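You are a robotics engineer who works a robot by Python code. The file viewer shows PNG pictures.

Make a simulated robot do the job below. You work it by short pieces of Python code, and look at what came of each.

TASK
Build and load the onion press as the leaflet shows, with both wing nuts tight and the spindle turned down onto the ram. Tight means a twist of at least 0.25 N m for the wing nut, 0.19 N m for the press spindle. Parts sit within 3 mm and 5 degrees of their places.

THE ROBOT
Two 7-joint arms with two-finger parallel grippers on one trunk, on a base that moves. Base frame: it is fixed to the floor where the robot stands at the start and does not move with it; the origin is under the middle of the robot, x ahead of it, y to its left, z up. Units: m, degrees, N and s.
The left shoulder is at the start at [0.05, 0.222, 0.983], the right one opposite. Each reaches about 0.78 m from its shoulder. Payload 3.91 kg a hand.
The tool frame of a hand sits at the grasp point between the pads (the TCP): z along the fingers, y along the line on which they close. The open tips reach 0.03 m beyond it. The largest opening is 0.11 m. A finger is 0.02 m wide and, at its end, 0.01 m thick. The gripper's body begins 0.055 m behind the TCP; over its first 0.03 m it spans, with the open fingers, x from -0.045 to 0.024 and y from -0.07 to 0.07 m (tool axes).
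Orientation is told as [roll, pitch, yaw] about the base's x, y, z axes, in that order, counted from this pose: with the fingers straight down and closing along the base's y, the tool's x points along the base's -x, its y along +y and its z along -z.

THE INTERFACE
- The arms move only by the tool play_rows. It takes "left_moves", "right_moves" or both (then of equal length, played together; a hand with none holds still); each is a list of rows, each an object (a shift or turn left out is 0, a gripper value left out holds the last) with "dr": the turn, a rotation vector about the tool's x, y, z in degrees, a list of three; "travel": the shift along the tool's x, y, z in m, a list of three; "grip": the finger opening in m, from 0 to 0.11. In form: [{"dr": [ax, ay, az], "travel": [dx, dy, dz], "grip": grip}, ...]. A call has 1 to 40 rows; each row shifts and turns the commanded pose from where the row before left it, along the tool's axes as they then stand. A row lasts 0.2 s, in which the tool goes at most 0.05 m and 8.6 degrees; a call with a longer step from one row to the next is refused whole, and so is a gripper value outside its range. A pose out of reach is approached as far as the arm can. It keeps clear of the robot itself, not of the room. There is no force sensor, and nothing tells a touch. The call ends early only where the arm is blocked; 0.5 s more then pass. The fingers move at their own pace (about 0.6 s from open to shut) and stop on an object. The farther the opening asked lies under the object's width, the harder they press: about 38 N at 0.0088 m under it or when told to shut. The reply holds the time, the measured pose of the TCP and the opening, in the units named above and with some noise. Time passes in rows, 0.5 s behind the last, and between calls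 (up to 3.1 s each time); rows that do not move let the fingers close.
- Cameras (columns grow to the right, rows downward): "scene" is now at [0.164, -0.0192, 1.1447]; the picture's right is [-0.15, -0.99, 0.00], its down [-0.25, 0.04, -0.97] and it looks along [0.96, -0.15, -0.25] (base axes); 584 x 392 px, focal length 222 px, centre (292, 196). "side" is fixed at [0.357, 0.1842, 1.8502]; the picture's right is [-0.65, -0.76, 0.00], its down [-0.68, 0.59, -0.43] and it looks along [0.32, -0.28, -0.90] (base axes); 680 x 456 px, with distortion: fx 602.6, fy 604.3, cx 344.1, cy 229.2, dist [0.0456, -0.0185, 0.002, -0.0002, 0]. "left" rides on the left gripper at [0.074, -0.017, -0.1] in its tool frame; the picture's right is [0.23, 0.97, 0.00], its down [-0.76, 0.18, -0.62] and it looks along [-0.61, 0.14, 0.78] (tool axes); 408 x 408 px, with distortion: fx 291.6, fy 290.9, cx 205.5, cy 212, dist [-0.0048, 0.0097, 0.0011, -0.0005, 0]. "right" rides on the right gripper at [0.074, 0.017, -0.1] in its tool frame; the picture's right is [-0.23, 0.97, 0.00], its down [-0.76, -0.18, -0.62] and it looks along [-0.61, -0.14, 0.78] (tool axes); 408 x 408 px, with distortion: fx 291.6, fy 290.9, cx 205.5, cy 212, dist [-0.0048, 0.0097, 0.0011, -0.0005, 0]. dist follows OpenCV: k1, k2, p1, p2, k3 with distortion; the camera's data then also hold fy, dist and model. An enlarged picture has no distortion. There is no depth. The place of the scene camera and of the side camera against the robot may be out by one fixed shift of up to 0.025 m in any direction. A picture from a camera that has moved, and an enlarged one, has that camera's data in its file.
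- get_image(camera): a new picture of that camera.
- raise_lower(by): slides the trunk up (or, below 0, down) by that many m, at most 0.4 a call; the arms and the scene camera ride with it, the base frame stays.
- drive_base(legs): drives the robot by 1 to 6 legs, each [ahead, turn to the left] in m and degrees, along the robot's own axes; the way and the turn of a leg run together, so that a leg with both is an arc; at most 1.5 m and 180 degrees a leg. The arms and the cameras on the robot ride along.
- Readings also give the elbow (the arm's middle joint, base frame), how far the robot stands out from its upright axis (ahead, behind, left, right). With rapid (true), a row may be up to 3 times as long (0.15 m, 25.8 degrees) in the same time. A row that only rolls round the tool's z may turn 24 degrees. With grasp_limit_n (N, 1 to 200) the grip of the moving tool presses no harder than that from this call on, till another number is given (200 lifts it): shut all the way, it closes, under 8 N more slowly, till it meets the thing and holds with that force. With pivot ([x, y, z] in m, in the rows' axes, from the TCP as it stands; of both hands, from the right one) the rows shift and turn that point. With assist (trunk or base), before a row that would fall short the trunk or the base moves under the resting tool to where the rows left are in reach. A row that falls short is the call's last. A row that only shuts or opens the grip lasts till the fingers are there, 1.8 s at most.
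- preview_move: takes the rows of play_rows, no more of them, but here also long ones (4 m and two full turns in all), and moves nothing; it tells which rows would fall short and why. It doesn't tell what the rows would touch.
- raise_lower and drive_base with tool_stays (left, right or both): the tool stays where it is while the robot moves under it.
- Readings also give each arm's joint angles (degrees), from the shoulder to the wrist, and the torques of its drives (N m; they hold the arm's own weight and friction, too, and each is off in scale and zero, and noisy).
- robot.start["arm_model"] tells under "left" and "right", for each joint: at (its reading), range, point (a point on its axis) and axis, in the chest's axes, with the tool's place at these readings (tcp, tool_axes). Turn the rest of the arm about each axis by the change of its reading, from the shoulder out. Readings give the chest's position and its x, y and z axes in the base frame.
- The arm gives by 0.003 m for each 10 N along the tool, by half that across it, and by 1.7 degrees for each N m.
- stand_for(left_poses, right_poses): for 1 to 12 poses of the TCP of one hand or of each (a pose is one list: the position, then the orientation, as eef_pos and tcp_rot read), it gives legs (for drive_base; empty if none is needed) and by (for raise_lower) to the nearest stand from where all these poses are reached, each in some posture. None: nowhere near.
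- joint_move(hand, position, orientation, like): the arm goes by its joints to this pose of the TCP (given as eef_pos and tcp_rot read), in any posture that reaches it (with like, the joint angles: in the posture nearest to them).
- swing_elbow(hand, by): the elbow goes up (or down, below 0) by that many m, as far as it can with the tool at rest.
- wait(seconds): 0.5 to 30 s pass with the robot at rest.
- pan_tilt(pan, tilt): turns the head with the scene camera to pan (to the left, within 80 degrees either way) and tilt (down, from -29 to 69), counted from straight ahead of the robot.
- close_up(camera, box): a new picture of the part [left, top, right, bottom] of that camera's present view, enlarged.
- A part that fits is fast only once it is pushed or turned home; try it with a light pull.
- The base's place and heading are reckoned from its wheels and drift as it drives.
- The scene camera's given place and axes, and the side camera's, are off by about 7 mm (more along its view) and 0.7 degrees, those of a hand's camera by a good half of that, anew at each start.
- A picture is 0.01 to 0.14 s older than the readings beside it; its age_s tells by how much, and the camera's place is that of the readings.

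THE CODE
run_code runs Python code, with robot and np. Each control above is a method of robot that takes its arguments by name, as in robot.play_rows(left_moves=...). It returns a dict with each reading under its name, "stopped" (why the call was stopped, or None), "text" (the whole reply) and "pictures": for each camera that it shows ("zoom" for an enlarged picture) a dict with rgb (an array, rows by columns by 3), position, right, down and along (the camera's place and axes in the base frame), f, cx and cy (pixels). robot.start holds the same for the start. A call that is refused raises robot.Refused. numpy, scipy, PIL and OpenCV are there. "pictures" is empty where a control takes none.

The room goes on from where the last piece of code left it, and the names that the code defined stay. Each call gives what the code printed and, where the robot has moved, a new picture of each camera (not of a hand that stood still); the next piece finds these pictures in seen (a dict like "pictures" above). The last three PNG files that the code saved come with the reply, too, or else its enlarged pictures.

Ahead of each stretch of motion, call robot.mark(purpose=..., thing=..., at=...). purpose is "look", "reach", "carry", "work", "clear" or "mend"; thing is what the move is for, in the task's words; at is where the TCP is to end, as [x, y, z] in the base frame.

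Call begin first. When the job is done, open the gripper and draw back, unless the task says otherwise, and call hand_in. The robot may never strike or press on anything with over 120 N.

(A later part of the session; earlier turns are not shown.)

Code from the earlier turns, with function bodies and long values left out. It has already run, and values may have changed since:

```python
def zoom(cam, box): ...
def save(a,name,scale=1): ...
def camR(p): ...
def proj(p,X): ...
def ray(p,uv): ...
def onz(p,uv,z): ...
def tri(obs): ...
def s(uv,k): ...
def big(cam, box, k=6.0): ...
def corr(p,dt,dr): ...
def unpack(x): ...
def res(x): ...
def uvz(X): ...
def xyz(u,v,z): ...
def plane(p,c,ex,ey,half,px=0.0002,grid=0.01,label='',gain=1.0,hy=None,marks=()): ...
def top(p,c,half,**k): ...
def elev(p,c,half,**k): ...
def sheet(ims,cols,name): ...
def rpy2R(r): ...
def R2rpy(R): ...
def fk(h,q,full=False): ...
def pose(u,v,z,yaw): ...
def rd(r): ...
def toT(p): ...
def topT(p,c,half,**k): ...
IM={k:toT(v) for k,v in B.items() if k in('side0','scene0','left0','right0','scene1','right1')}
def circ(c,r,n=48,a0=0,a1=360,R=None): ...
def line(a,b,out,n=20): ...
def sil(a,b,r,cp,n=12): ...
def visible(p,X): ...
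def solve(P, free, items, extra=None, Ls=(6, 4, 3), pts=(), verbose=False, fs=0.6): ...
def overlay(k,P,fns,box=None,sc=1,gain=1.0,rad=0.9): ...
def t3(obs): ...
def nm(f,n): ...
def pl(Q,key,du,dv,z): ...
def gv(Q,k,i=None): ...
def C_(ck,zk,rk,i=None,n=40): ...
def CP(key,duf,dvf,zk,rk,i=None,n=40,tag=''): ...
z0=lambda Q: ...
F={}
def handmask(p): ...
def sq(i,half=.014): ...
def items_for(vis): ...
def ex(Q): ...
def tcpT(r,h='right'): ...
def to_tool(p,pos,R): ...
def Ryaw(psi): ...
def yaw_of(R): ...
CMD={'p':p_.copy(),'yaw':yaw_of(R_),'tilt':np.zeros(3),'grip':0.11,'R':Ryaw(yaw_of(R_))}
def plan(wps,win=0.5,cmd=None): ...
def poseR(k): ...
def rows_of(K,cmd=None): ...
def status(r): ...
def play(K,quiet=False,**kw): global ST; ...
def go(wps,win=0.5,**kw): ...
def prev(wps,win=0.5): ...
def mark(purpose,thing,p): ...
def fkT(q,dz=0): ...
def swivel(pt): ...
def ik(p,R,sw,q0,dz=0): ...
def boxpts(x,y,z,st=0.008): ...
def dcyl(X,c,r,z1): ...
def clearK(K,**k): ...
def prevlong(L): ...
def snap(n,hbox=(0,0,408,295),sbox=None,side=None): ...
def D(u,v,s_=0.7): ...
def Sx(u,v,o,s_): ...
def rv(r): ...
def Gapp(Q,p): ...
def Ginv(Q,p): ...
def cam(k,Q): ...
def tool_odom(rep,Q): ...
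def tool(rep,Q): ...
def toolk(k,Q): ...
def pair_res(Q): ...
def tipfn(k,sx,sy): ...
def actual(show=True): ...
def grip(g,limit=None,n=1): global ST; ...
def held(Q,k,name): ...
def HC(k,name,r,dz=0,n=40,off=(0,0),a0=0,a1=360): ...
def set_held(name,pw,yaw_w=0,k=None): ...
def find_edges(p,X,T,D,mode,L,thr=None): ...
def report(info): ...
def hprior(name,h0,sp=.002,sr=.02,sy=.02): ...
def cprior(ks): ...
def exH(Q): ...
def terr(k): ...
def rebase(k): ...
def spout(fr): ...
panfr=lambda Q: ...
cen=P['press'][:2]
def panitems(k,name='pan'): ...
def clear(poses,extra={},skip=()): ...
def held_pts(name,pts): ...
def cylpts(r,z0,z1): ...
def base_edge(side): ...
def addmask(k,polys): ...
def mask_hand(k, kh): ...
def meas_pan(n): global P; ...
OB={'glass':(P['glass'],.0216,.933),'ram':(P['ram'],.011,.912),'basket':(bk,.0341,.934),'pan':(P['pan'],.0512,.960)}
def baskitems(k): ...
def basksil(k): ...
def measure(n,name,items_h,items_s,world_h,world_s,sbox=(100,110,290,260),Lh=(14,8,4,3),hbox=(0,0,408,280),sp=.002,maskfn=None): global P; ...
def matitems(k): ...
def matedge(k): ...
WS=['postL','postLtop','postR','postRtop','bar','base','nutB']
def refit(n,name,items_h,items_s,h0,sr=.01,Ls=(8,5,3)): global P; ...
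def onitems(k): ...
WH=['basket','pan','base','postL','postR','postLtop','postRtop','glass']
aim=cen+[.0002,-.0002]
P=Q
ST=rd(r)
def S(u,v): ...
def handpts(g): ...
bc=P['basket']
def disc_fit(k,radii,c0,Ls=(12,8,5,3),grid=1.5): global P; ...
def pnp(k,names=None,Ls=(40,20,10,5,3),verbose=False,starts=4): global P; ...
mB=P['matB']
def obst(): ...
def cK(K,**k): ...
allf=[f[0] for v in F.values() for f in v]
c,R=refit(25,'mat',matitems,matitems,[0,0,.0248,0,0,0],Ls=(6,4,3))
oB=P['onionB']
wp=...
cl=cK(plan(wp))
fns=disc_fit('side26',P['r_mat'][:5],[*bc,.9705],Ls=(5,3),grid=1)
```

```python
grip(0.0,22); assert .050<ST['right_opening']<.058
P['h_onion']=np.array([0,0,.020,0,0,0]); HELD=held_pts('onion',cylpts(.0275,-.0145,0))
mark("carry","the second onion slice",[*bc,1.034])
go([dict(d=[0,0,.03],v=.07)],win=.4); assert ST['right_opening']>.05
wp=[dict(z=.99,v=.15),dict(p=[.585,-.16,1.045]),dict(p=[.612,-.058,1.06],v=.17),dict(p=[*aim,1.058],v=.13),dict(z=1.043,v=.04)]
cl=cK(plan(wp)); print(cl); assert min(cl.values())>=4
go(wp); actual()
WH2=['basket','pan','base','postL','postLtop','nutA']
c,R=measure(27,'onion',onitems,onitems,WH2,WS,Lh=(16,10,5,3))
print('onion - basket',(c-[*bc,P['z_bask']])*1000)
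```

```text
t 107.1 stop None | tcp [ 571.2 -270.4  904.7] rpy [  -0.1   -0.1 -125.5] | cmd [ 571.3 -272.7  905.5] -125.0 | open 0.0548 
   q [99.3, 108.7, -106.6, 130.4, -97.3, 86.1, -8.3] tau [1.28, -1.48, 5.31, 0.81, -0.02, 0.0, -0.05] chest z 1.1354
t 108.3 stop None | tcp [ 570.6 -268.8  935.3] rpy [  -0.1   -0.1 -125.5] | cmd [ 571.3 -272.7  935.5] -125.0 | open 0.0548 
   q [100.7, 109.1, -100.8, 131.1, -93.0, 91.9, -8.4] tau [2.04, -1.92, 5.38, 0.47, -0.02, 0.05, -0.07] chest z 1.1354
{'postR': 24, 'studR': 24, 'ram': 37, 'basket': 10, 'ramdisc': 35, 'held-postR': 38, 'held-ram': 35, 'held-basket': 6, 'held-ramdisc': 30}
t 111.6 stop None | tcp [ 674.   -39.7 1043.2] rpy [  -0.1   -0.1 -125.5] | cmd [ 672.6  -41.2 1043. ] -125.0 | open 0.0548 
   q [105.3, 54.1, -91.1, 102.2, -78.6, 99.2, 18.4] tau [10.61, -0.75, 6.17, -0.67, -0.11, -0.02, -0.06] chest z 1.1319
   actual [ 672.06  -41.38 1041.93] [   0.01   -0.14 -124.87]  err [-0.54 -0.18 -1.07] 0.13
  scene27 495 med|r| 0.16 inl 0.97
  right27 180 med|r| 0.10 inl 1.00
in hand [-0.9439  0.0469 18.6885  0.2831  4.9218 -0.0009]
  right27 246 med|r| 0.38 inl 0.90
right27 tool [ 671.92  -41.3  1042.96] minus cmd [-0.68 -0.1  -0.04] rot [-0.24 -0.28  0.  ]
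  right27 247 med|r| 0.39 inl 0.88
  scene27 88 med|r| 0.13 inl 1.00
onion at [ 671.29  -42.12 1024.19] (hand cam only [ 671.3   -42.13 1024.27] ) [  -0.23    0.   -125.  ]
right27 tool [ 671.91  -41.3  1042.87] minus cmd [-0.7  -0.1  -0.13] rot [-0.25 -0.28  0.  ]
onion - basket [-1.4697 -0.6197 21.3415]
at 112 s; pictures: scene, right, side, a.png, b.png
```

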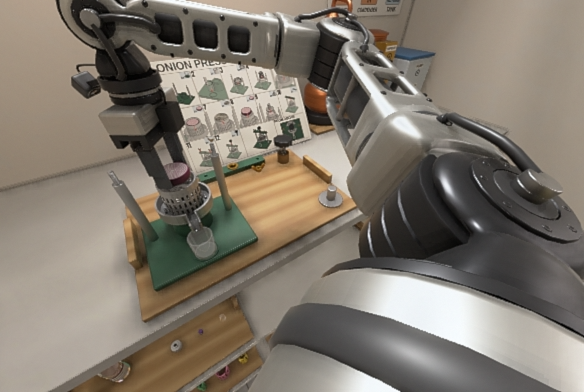

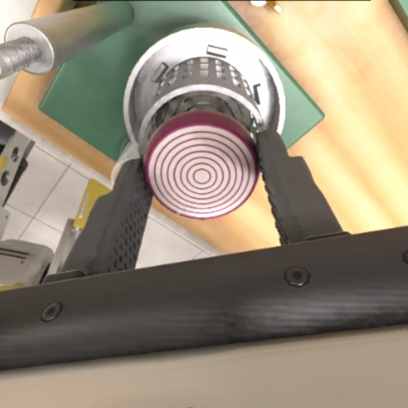

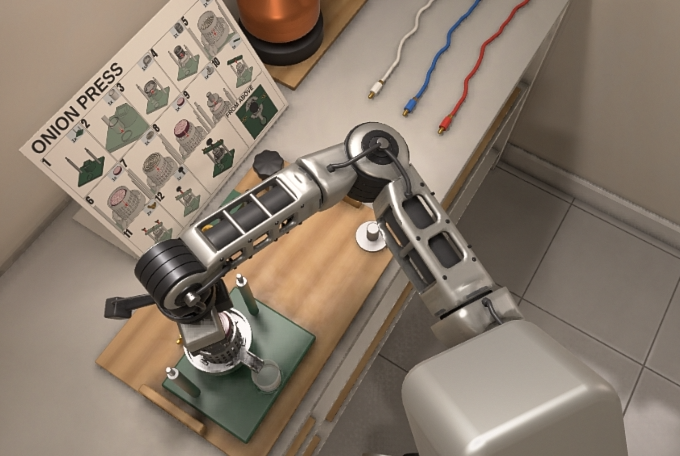

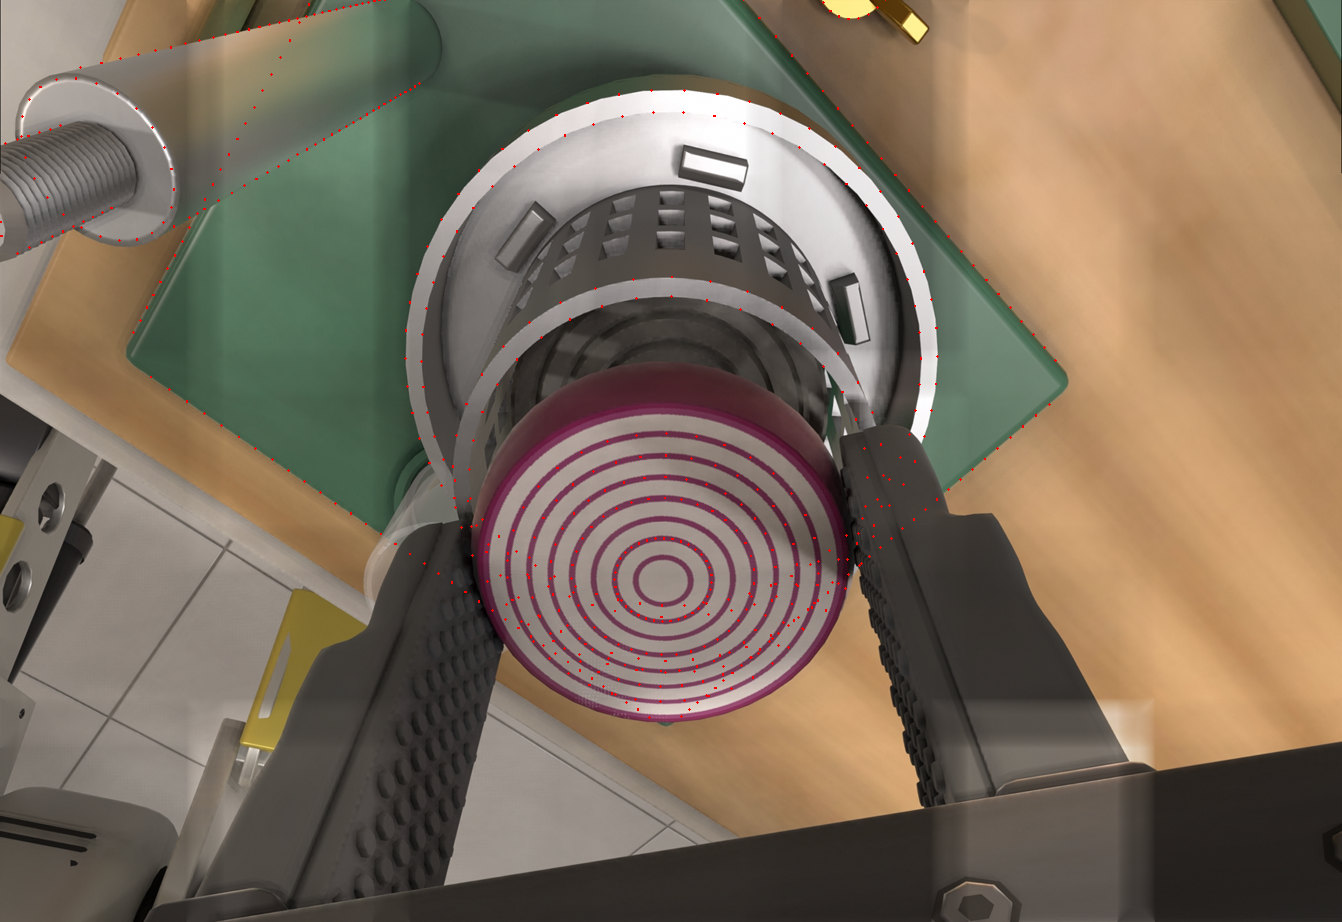

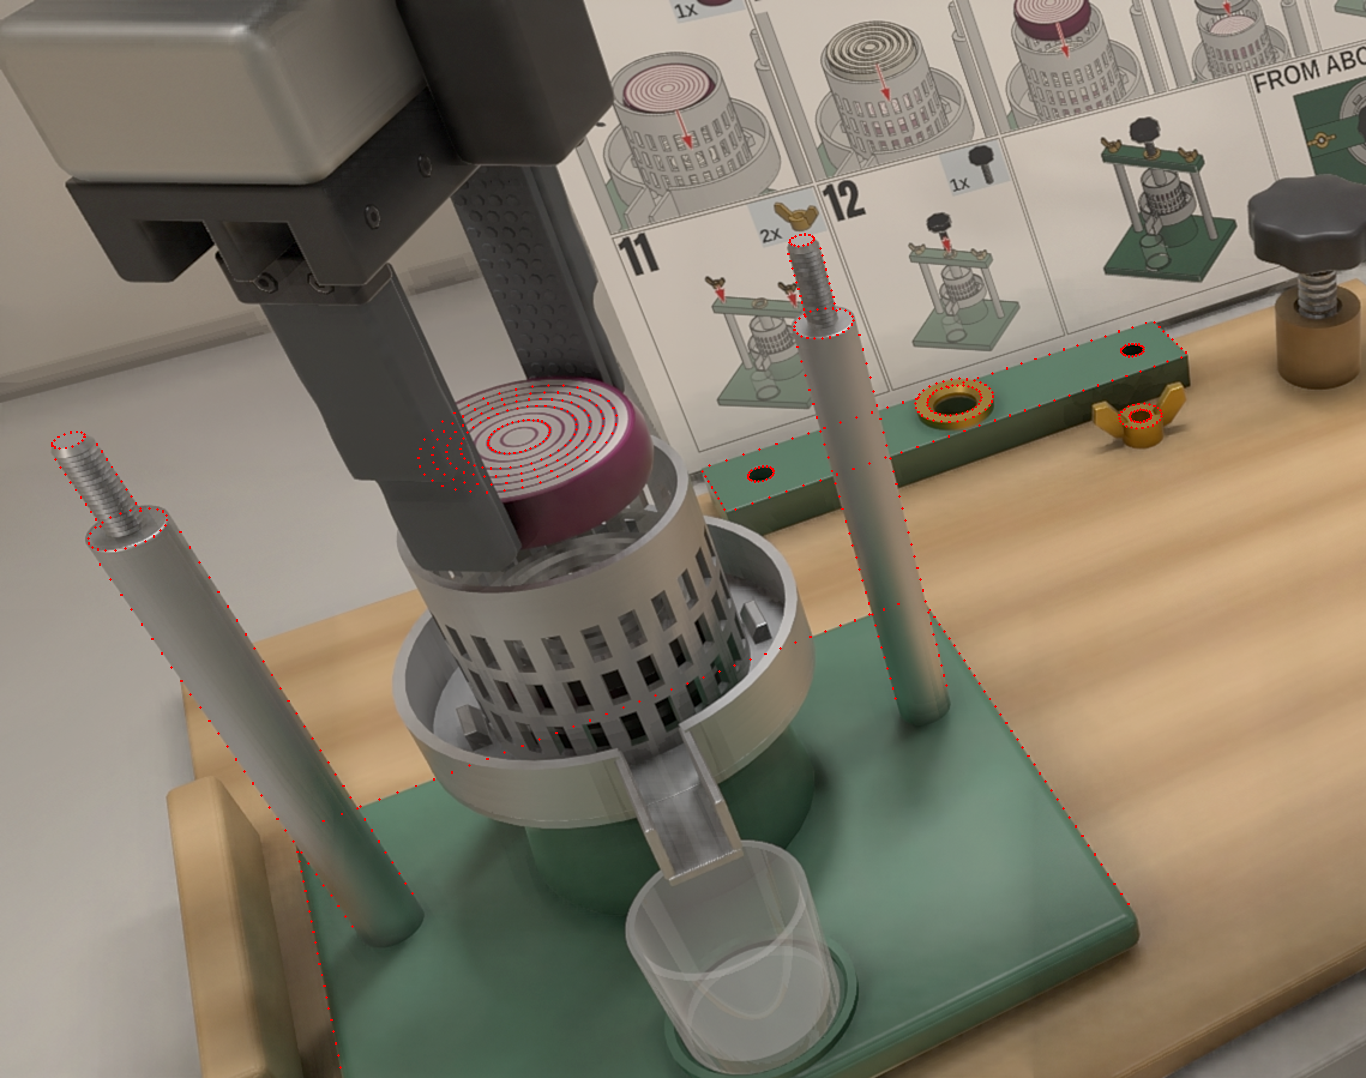

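```python
rebase('right27')
go([dict(d=np.r_[aim-c[:2],-.004],v=.02),dict(z=1.0346,v=.015)],win=.3)
mark("clear","the second onion slice",[*bc,1.04])
grip(0.066,n=4); HELD=None
snap(28,hbox=(0,0,408,280)); mask_hand('right28','right28'); pnp('right28',WH2)
fns=disc_fit('right28',P['r_on'],[*bc,.9851],Ls=(8,4,3))
save(overlay('right28',P,fns+[f[0] for n in WH2 for f in F[n]],sc=.55),'a.png')
```

```text
t 112.8 stop None | tcp [ 674.6  -39.5 1035. ] rpy [  -0.1   -0.1 -125.5] | cmd [ 673.2  -40.4 1034.6] -125.0 | open 0.0548 
   q [104.4, 54.1, -91.4, 102.4, -79.4, 98.3, 18.3] tau [10.66, -0.89, 6.28, -0.54, -0.09, -0.07, -0.06] chest z 1.1319
t 113.9 stop None | tcp [ 674.6  -39.6 1035. ] rpy [  -0.1   -0.1 -125.5] | cmd [ 673.2  -40.4 1034.6] -125.0 | open 0.0652 
   q [104.4, 54.1, -91.4, 102.4, -79.4, 98.3, 18.3] tau [11.02, -1.39, 6.22, -0.8, -0.07, 0.01, -0.03] chest z 1.1319
  right28 296 med|r| 0.43 inl 0.90
right28 tool [ 673.19  -40.27 1034.33] minus cmd [-0.03  0.1  -0.27] rot [-0.24 -0.3  -0.01]
  right28 410 med|r| 0.13 inl 1.00
disc - press centre [  3.83  -0.43 984.59] tilt deg [0.09 0.04] to basket [3.48 0.08]
at 114 s; pictures: scene, right, side, a.png
```

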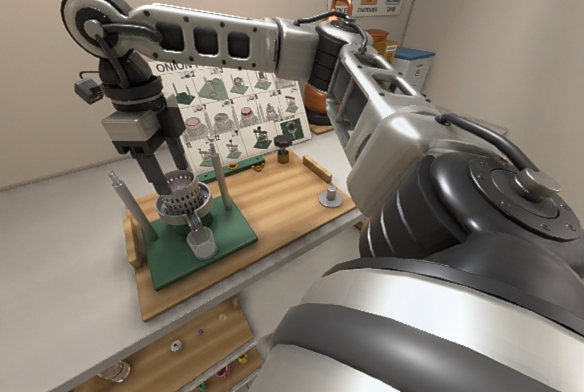

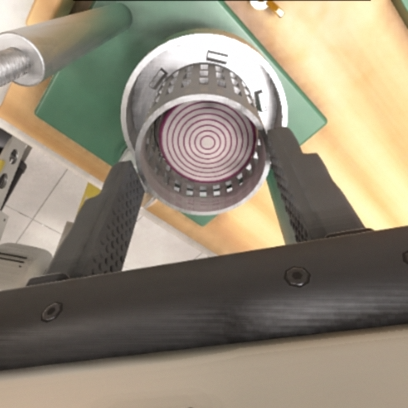

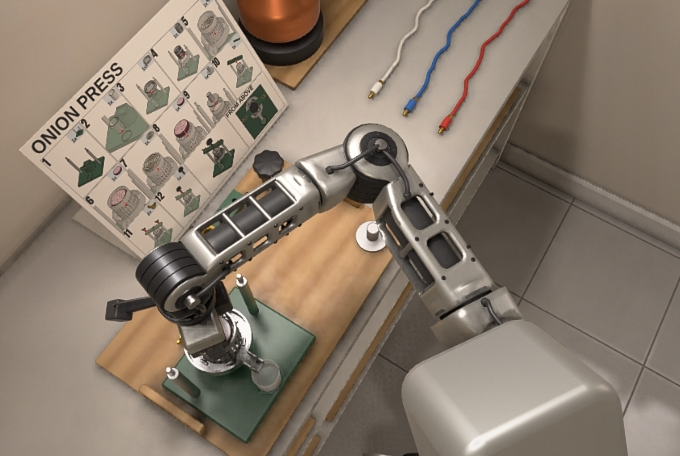

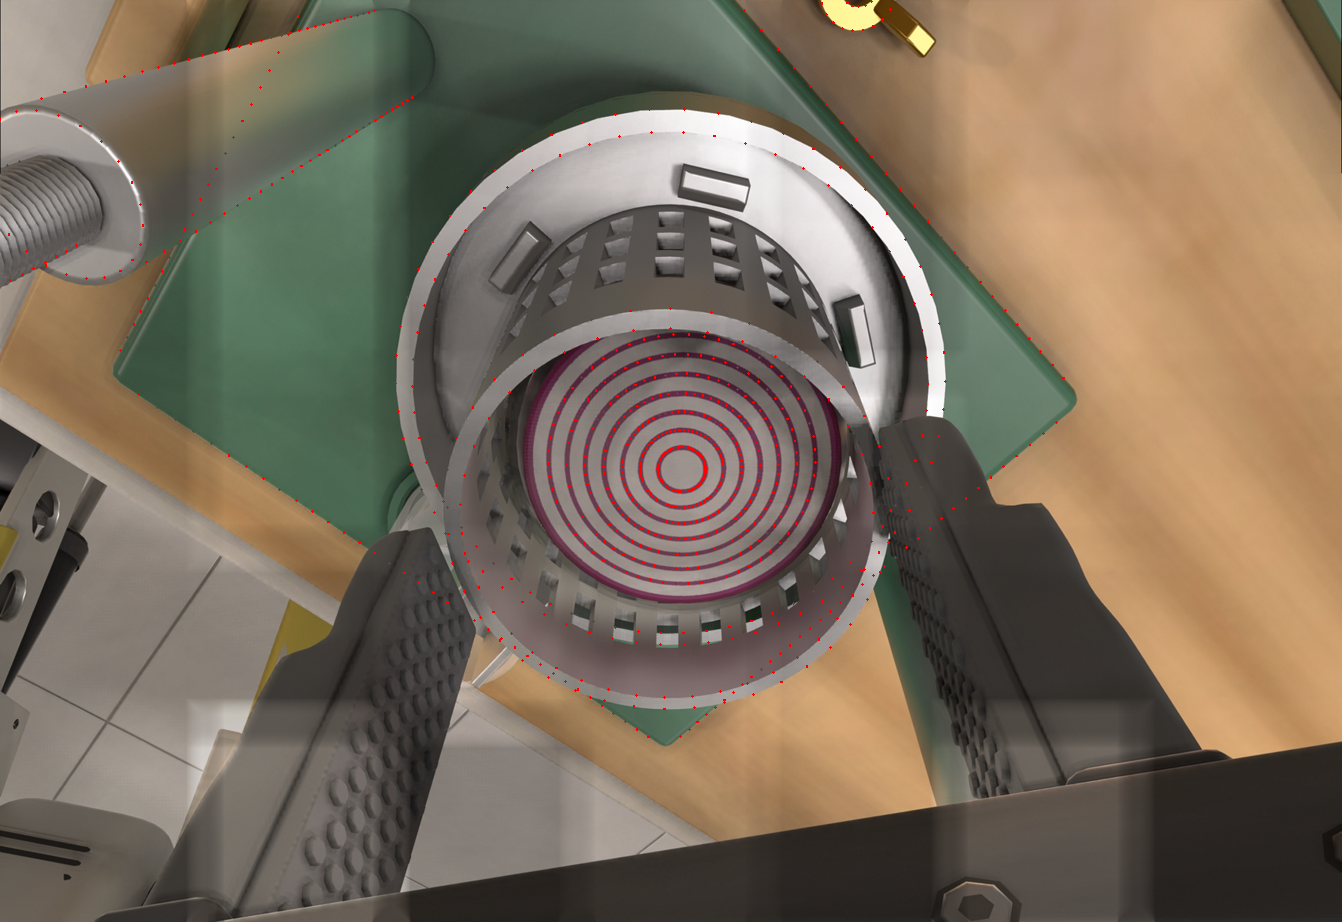

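```python
rebase('right28'); on=P['disc'][:2].copy(); zt=P['disc'][2]
mark("mend","the second onion slice",[*(on+[-.0035,.0003]),zt+.0283])
go([dict(p=[*on,1.039],v=.02),dict(grip=.0,t=.4)],win=.2,grasp_limit_n=200)
if ST['right_opening']>.01: grip(0.0)
go([dict(z=zt+.034,v=.05),dict(z=zt+.0281,v=.015),dict(t=.2),dict(d=[-.0035,.0003,0],v=.007),dict(t=.2),dict(d=[0,0,.012],v=.03),dict(z=1.045,v=.06,grip=.012)],win=.2)
snap(29,hbox=(0,0,408,280)); mask_hand('right29','right29'); pnp('right29',WH2)
fns=disc_fit('right29',P['r_on'],[*cen,zt],Ls=(8,4,3))
save(overlay('right29',P,fns+[f[0] for n in WH2 for f in F[n]],sc=.55),'a.png')
```

```text
t 115.8 stop None | tcp [ 679.4  -40.8 1037.8] rpy [  -0.1   -0.1 -125.5] | cmd [ 676.2  -41.4 1039. ] -125.0 | open 0.0 
   q [104.7, 54.0, -91.1, 101.2, -79.2, 98.9, 17.4] tau [10.84, -1.27, 6.16, -0.84, -0.05, 0.01, -0.05] chest z 1.1319
t 119.1 stop None | tcp [ 676.  -40. 1046.] rpy [  -0.1    0.  -125.5] | cmd [ 672.7  -41.1 1045. ] -125.0 | open 0.0117 
   q [104.6, 54.2, -90.6, 102.0, -79.1, 99.1, 18.1] tau [11.11, -1.8, 6.44, -0.59, -0.01, 0.03, 0.01] chest z 1.1372
  right29 297 med|r| 0.46 inl 0.90
right29 tool [ 674.13  -41.5  1044.99] minus cmd [ 1.39 -0.38 -0.01] rot [-0.24 -0.15 -0.04]
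  right29 314 med|r| 0.14 inl 1.00
disc - press centre [  0.27   0.28 984.58] tilt deg [ 0.15 -0.01] to basket [-0.08  0.79]
at 119 s; pictures: scene, right, side, a.png
```

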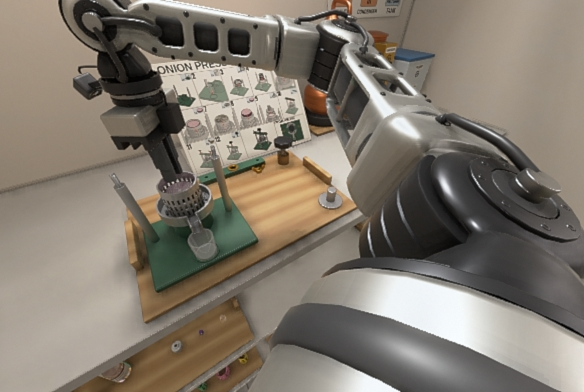

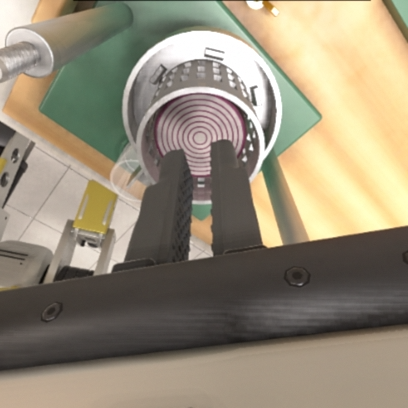

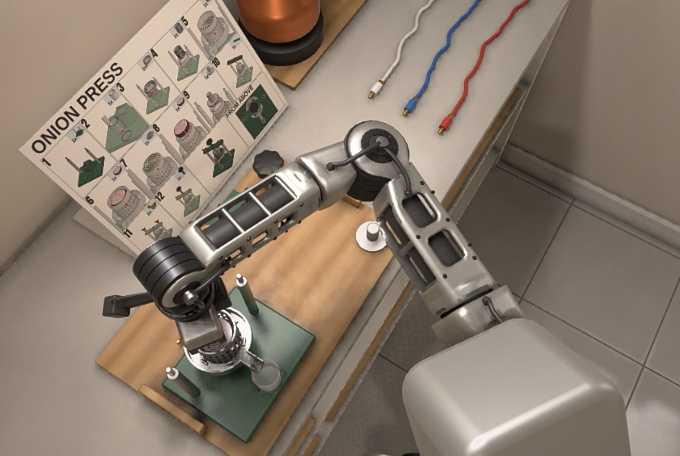

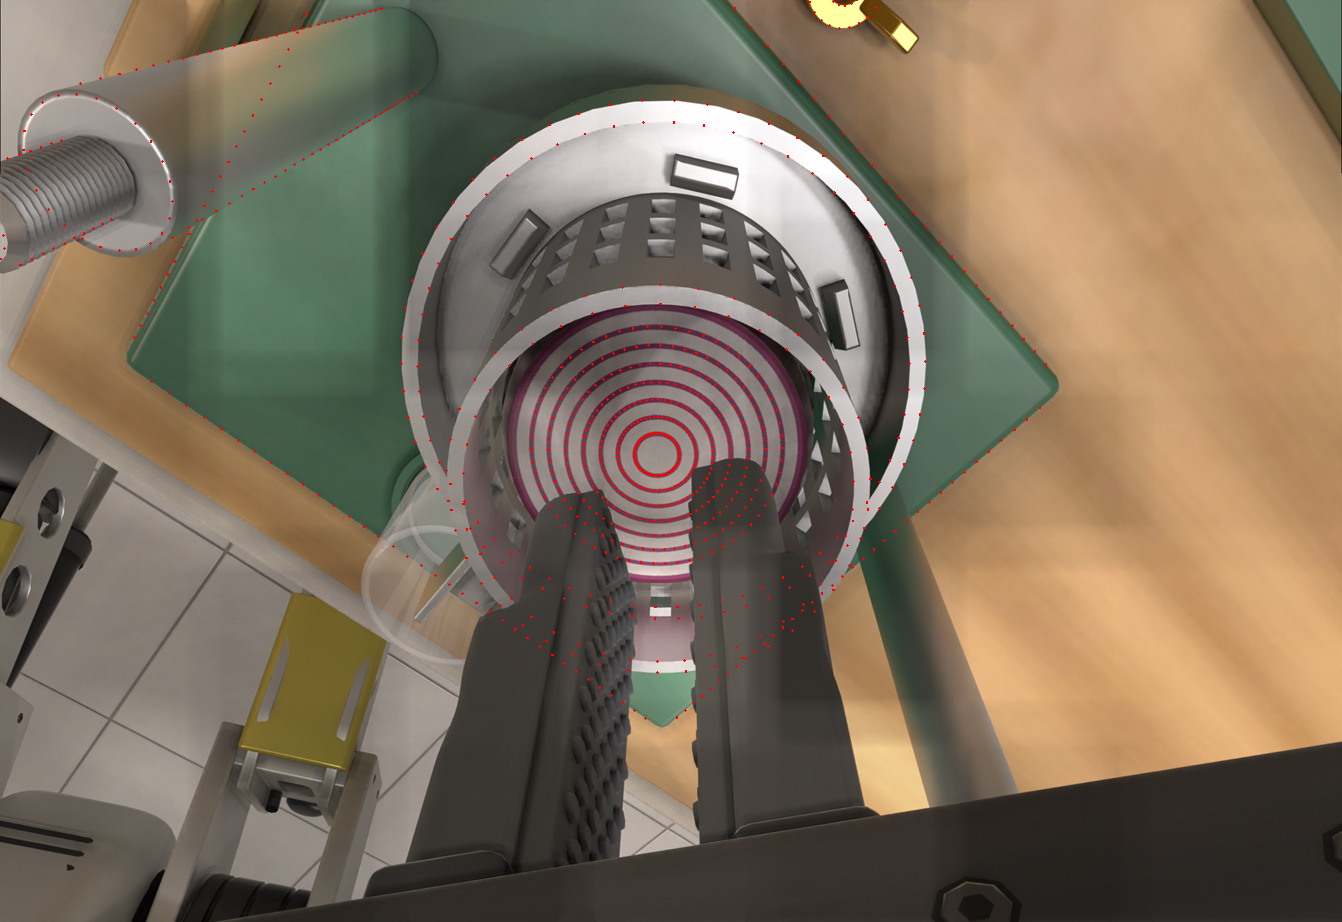

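```python
rm=P['ram']; del OB['ram']; del OB['ramdisc']
wp=[dict(p=[.612,-.058,1.055],grip=.03,v=.16),dict(p=[.585,-.17,1.045],grip=.042),dict(p=[*(rm+[0,.001]),.99]),dict(z=.955,v=.12),dict(z=.9225,v=.06)]
cl=cK(plan(wp)); print(cl); assert min(cl.values())>=8; prev(wp)
mark("reach","the ram",[*rm,.9225])
go(wp); actual()
snap(30,hbox=(0,0,408,280),sbox=(100,130,260,260),side=(180,300,293,385)); mask_hand('right30','right30'); pnp('right30',['ram'])
pnp('scene30',['postL','postLtop','postR','postRtop','base','basket','pan'])
save(overlay('right30',P,allf,sc=.5),'a.png')
def avg(cam_,box,n=6):
    zs=[zoom(cam_,box) for _ in range(n)]; q=toT(zs[0]); q['rgb']=np.mean([z['rgb'].astype(float) for z in zs],0).round().astype(np.uint8); return q
IM['sceneW']=avg('scene',[150,185,215,228]); P['c_sceneW']=P['c_scene30'].copy(); print(IM['sceneW']['f'])
save(overlay('sceneW',P,[],sc=2.6,gain=1.8),'b.png'); save(overlay('side30',P,[],(0,20,420,440),sc=3,gain=1.6),'c.png')
```

```text
{'postR': 33, 'studR': 33, 'basket': 12, 'handle': 32}
17 rows; every row is in reach
t 122.8 stop None | tcp [ 573.5 -343.   922.2] rpy [   0.1    0.1 -125.3] | cmd [ 575.4 -345.4  922.5] -125.0 | open 0.0422 
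   q [94.3, 117.3, -97.3, 122.7, -93.5, 88.0, -25.0] tau [0.06, -1.17, 5.73, 0.61, -0.1, -0.05, 0.0] chest z 1.1333
   actual [ 574.35 -344.83  921.39] [   0.15    0.28 -124.91]  err [-1.06  0.6  -1.11] 0.1
  right30 41 med|r| 0.44 inl 0.80
right30 tool [ 574.42 -346.39  921.93] minus cmd [-1.   -0.97 -0.57] rot [0.15 0.24 0.11]
  scene30 494 med|r| 0.12 inl 0.95
1991.5
at 123 s; pictures: scene, right, side, a.png, b.png, c.png
```

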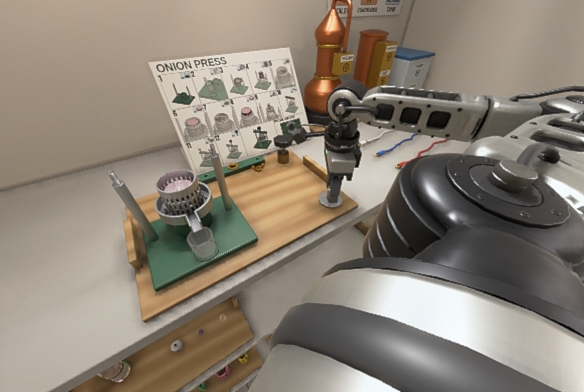

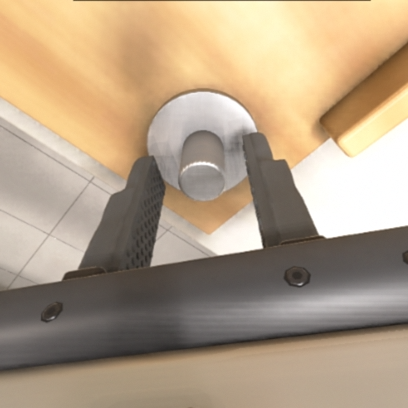

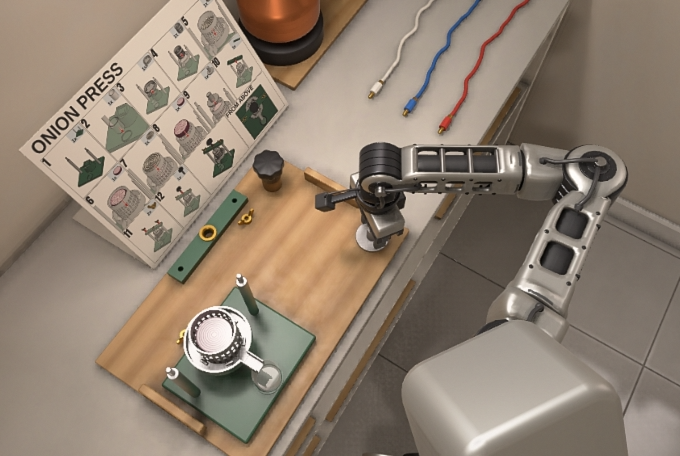

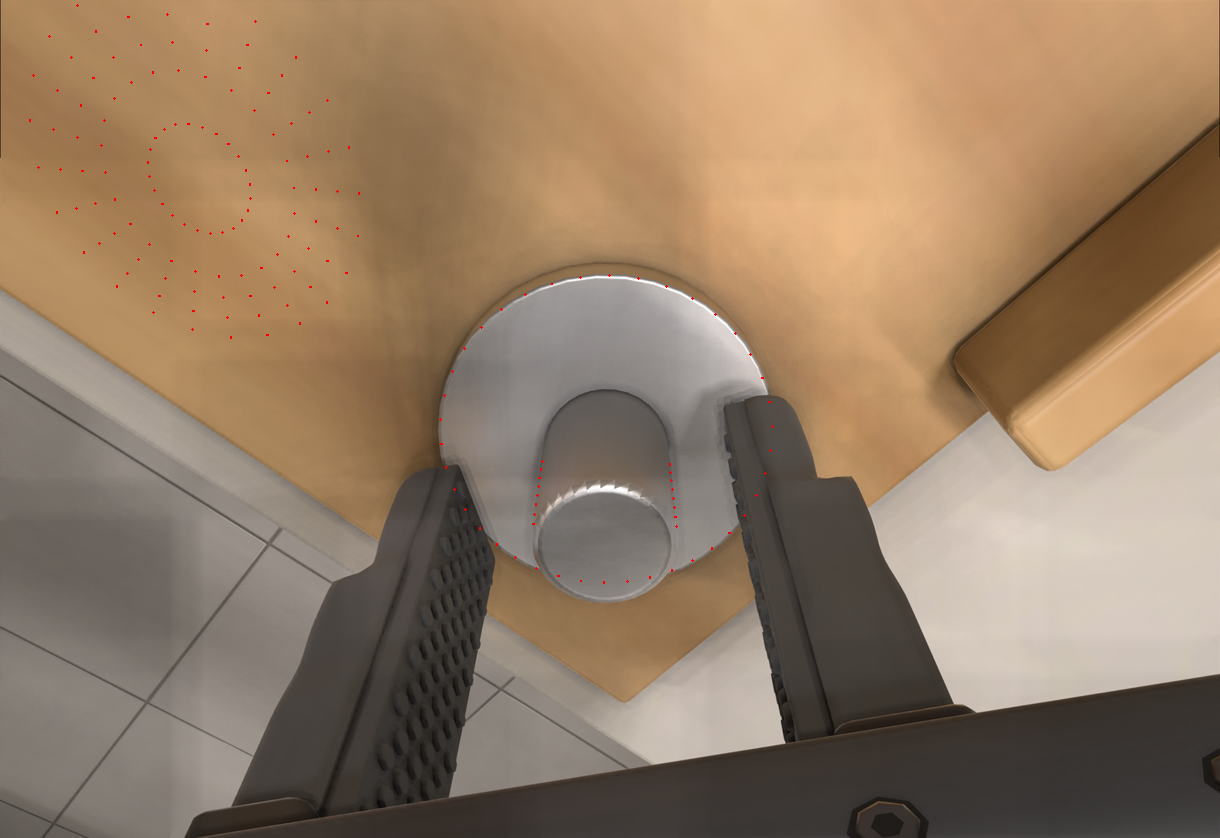

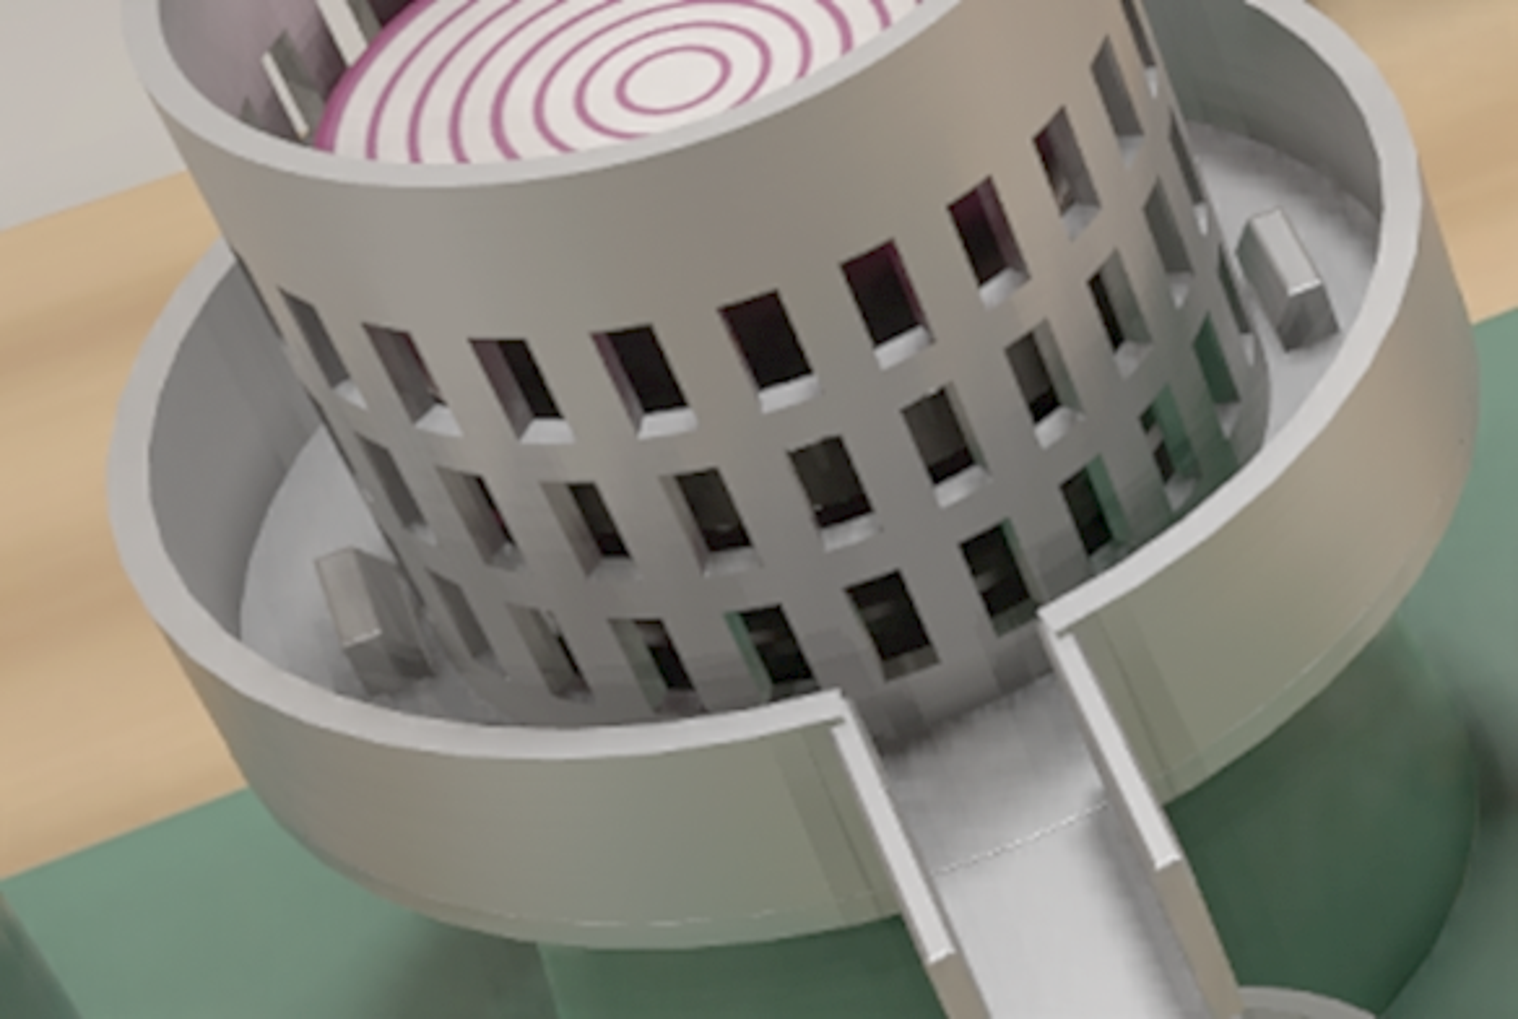

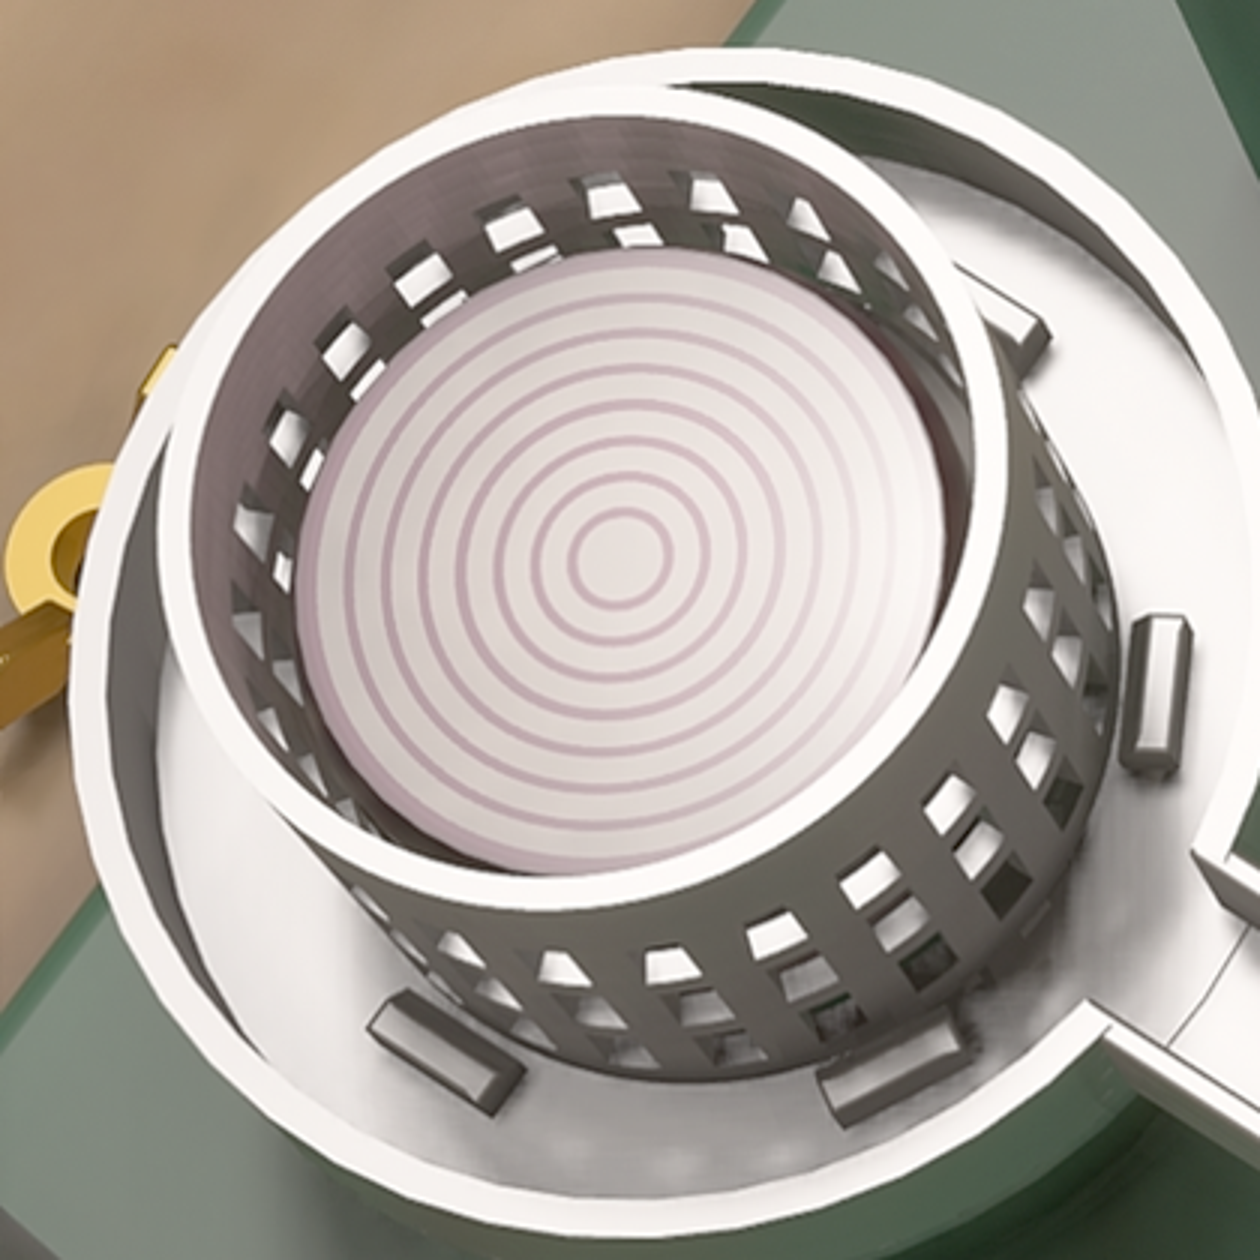

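```python
def avgf(cam_,box,n=16):
    zs=[zoom(cam_,box) for _ in range(n)]; q=toT(zs[0]); q['flt']=np.mean([z['rgb'].astype(float) for z in zs],0); print('diff between frames',np.abs(zs[0]['rgb'].astype(float)-zs[1]['rgb']).mean()); return q
q=avgf('scene',[160,192,208,224]); IM['sceneW']=q
q['rgb']=np.clip((q['flt']-2)*5,0,255).astype(np.uint8)
c1=cen+[-.0004,.0006]
marks=[lambda Q,cp:circ([*(cen+[0,-.0011]),.9627],.0293,200,100,260),lambda Q,cp:circ([*(cen+[0,-.0011]),.9703],.0293,200,100,260)]
save(overlay('sceneW',P,[],sc=2.7),'a.png')
save(overlay('sceneW',P,marks+[circ([*c1,.9497],.0258,200,100,260)[0],circ([*(cen+[.0002,-.001]),.9482],.0293,100,100,260)[0]],sc=2.7),'b.png')
```

```text
diff between frames 0.7993473930668158
at 123 s; pictures: a.png, b.png
```

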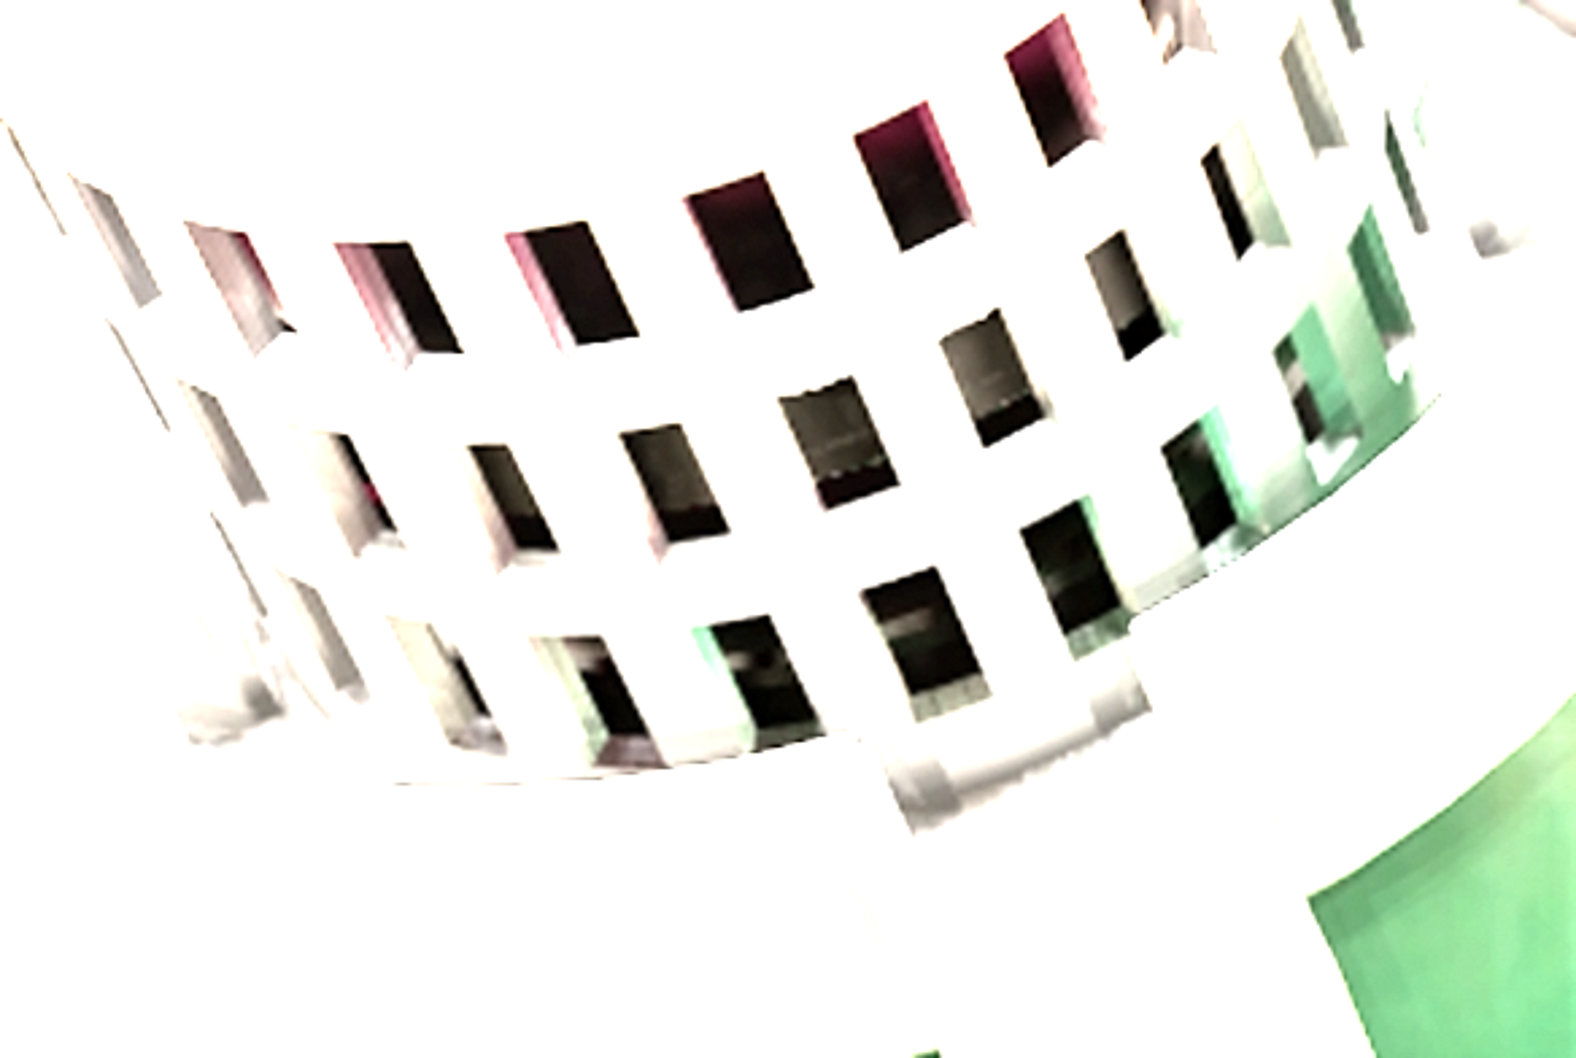

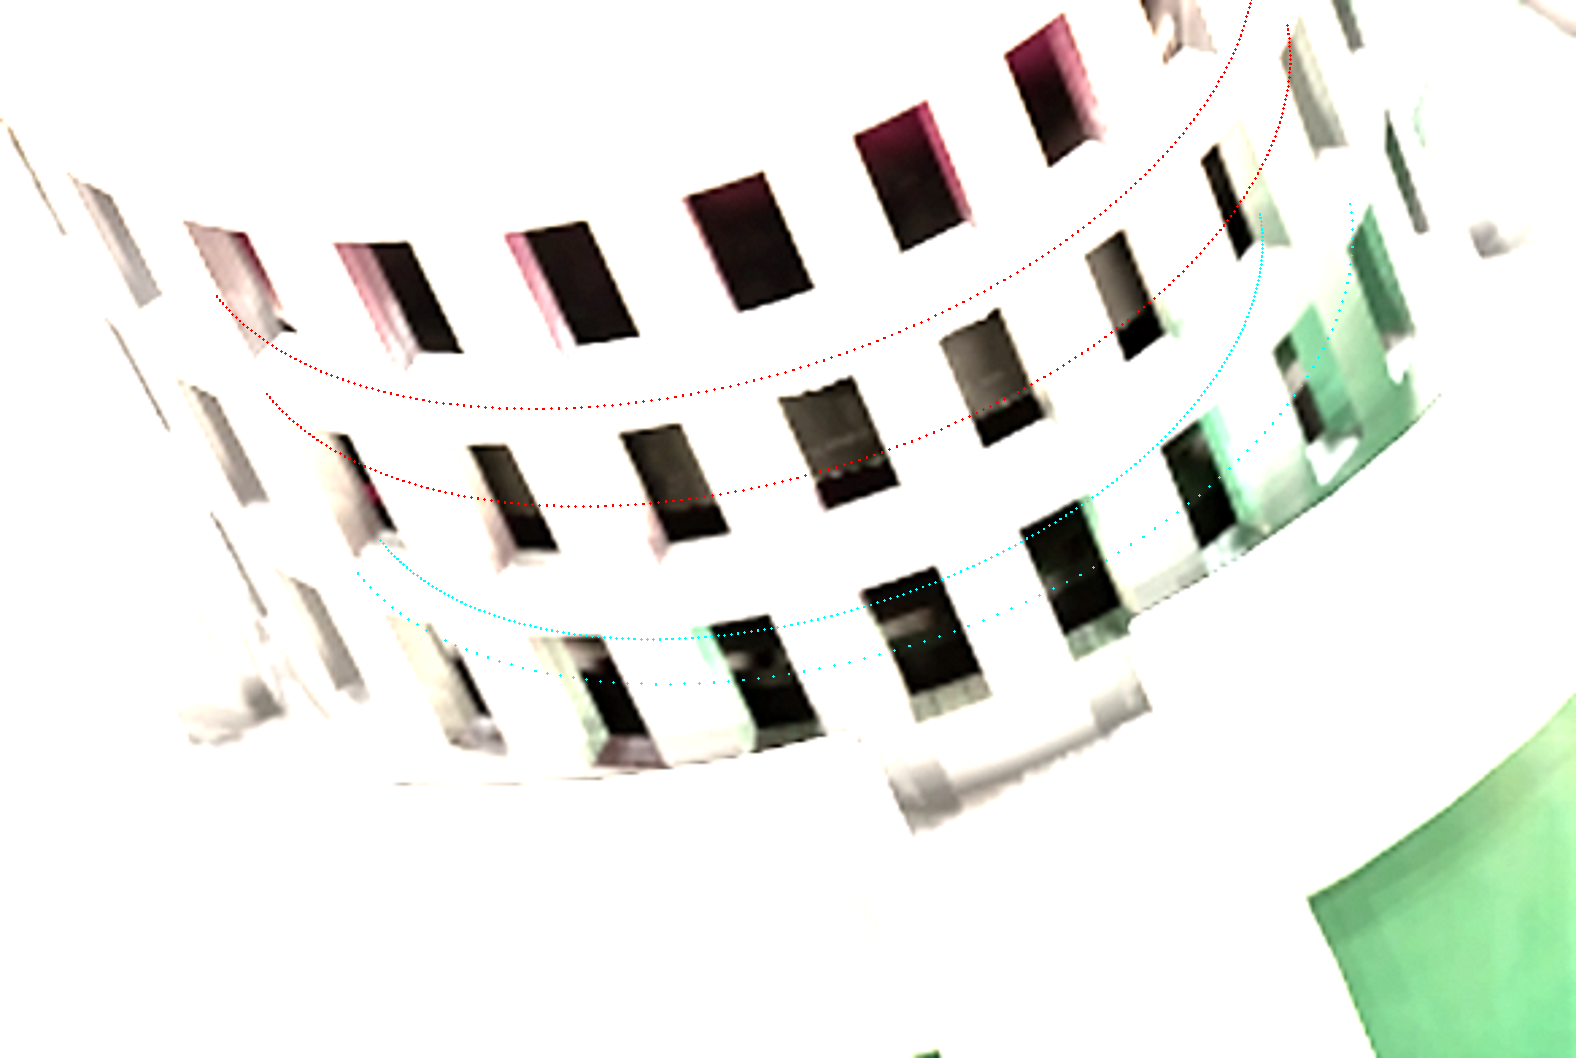

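```python
set_held('ram',[*rm,P['z_ramd']],k='right30'); P['h_ram'][1]=0; print(P['h_ram']*1000)
grip(0.0,30); assert .018<ST['right_opening']<.024
HELD=held_pts('ram',cylpts(.030,-.0067,0))
mark("carry","the ram",[*bc,1.0353])
go([dict(d=[0,0,.03],v=.07)],win=.4); assert ST['right_opening']>.018
wp=[dict(p=[.578,-.32,1.01],v=.17),dict(p=[.585,-.16,1.065]),dict(p=[.612,-.058,1.076],v=.17),dict(p=[*aim,1.075],v=.13),dict(z=1.0585,v=.04)]
cl=cK(plan(wp)); print(cl); assert min(cl.values())>=4
go(wp); actual()
def ramitems(k):
    def f(Q,cp):
        c,R=held(Q,k,'ram'); return sil(c+R@[0,0,.003],c+R@[0,0,.03],Q['r_stem'],cp,12)
    return [(HC(k,'ram',P['r_ram'],n=80),'e',.7),(nm(f,'stem'),'e',.5)]
c,R=measure(31,'ram',ramitems,ramitems,WH2,WS,Lh=(16,10,5,3))
print('ram - basket',(c-[*bc,P['z_bask']])*1000)
```

```text
[   0.3553    0.       44.0819    0.        0.     2179.8064]
t 123.8 stop None | tcp [ 573.8 -343.   922.2] rpy [   0.     0.1 -125.3] | cmd [ 575.4 -345.4  922.5] -125.0 | open 0.0211 
   q [94.3, 117.2, -97.3, 122.7, -93.5, 88.0, -25.0] tau [0.24, -1.26, 5.71, 0.36, 0.01, 0.04, -0.07] chest z 1.1333
t 125.1 stop None | tcp [ 574.9 -343.4  952.3] rpy [   0.1    0.1 -125.3] | cmd [ 575.4 -345.4  952.5] -125.0 | open 0.0211 
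   q [94.7, 117.3, -91.1, 122.9, -90.2, 93.6, -25.0] tau [1.18, -1.36, 6.62, 0.55, -0.02, 0.04, 0.01] chest z 1.1333
{'basket': 26, 'held-postR': 35, 'held-studR': 39, 'held-basket': 5, 'handle': 35}
t 128.8 stop None | tcp [ 674.4  -40.8 1058.2] rpy [   0.1    0.1 -125.3] | cmd [ 672.6  -41.2 1058.5] -125.0 | open 0.0211 
   q [99.8, 53.5, -81.3, 101.4, -80.9, 104.9, 18.9] tau [11.64, -1.32, 6.9, -0.86, -0.06, -0.01, -0.06] chest z 1.1348
   actual [ 671.79  -40.58 1058.65] [   0.24    0.18 -124.97]  err [-0.81  0.61  0.15] 0.04
  scene31 495 med|r| 0.16 inl 0.96
  right31 46 med|r| 0.20 inl 0.96
in hand [   0.6651    0.0083   42.0168   -4.4954   20.2773 2179.8143]
  right31 310 med|r| 0.46 inl 0.92
right31 tool [ 672.97  -42.04 1058.55] minus cmd [ 0.37 -0.85  0.05] rot [-0.01 -0.02  0.01]
  right31 311 med|r| 0.44 inl 0.92
  scene31 56 med|r| 1.42 inl 0.54
ram at [ 673.33  -41.51 1016.48] (hand cam only [ 673.35  -41.51 1016.53] ) [ 1.09 -0.44 -0.11]
right31 tool [ 672.95  -42.04 1058.5 ] minus cmd [ 0.35 -0.85 -0.  ] rot [-0.   -0.02  0.01]
ram - basket [ 0.5723 -0.0043 13.6305]
at 129 s; pictures: scene, right, side, a.png, b.png
```

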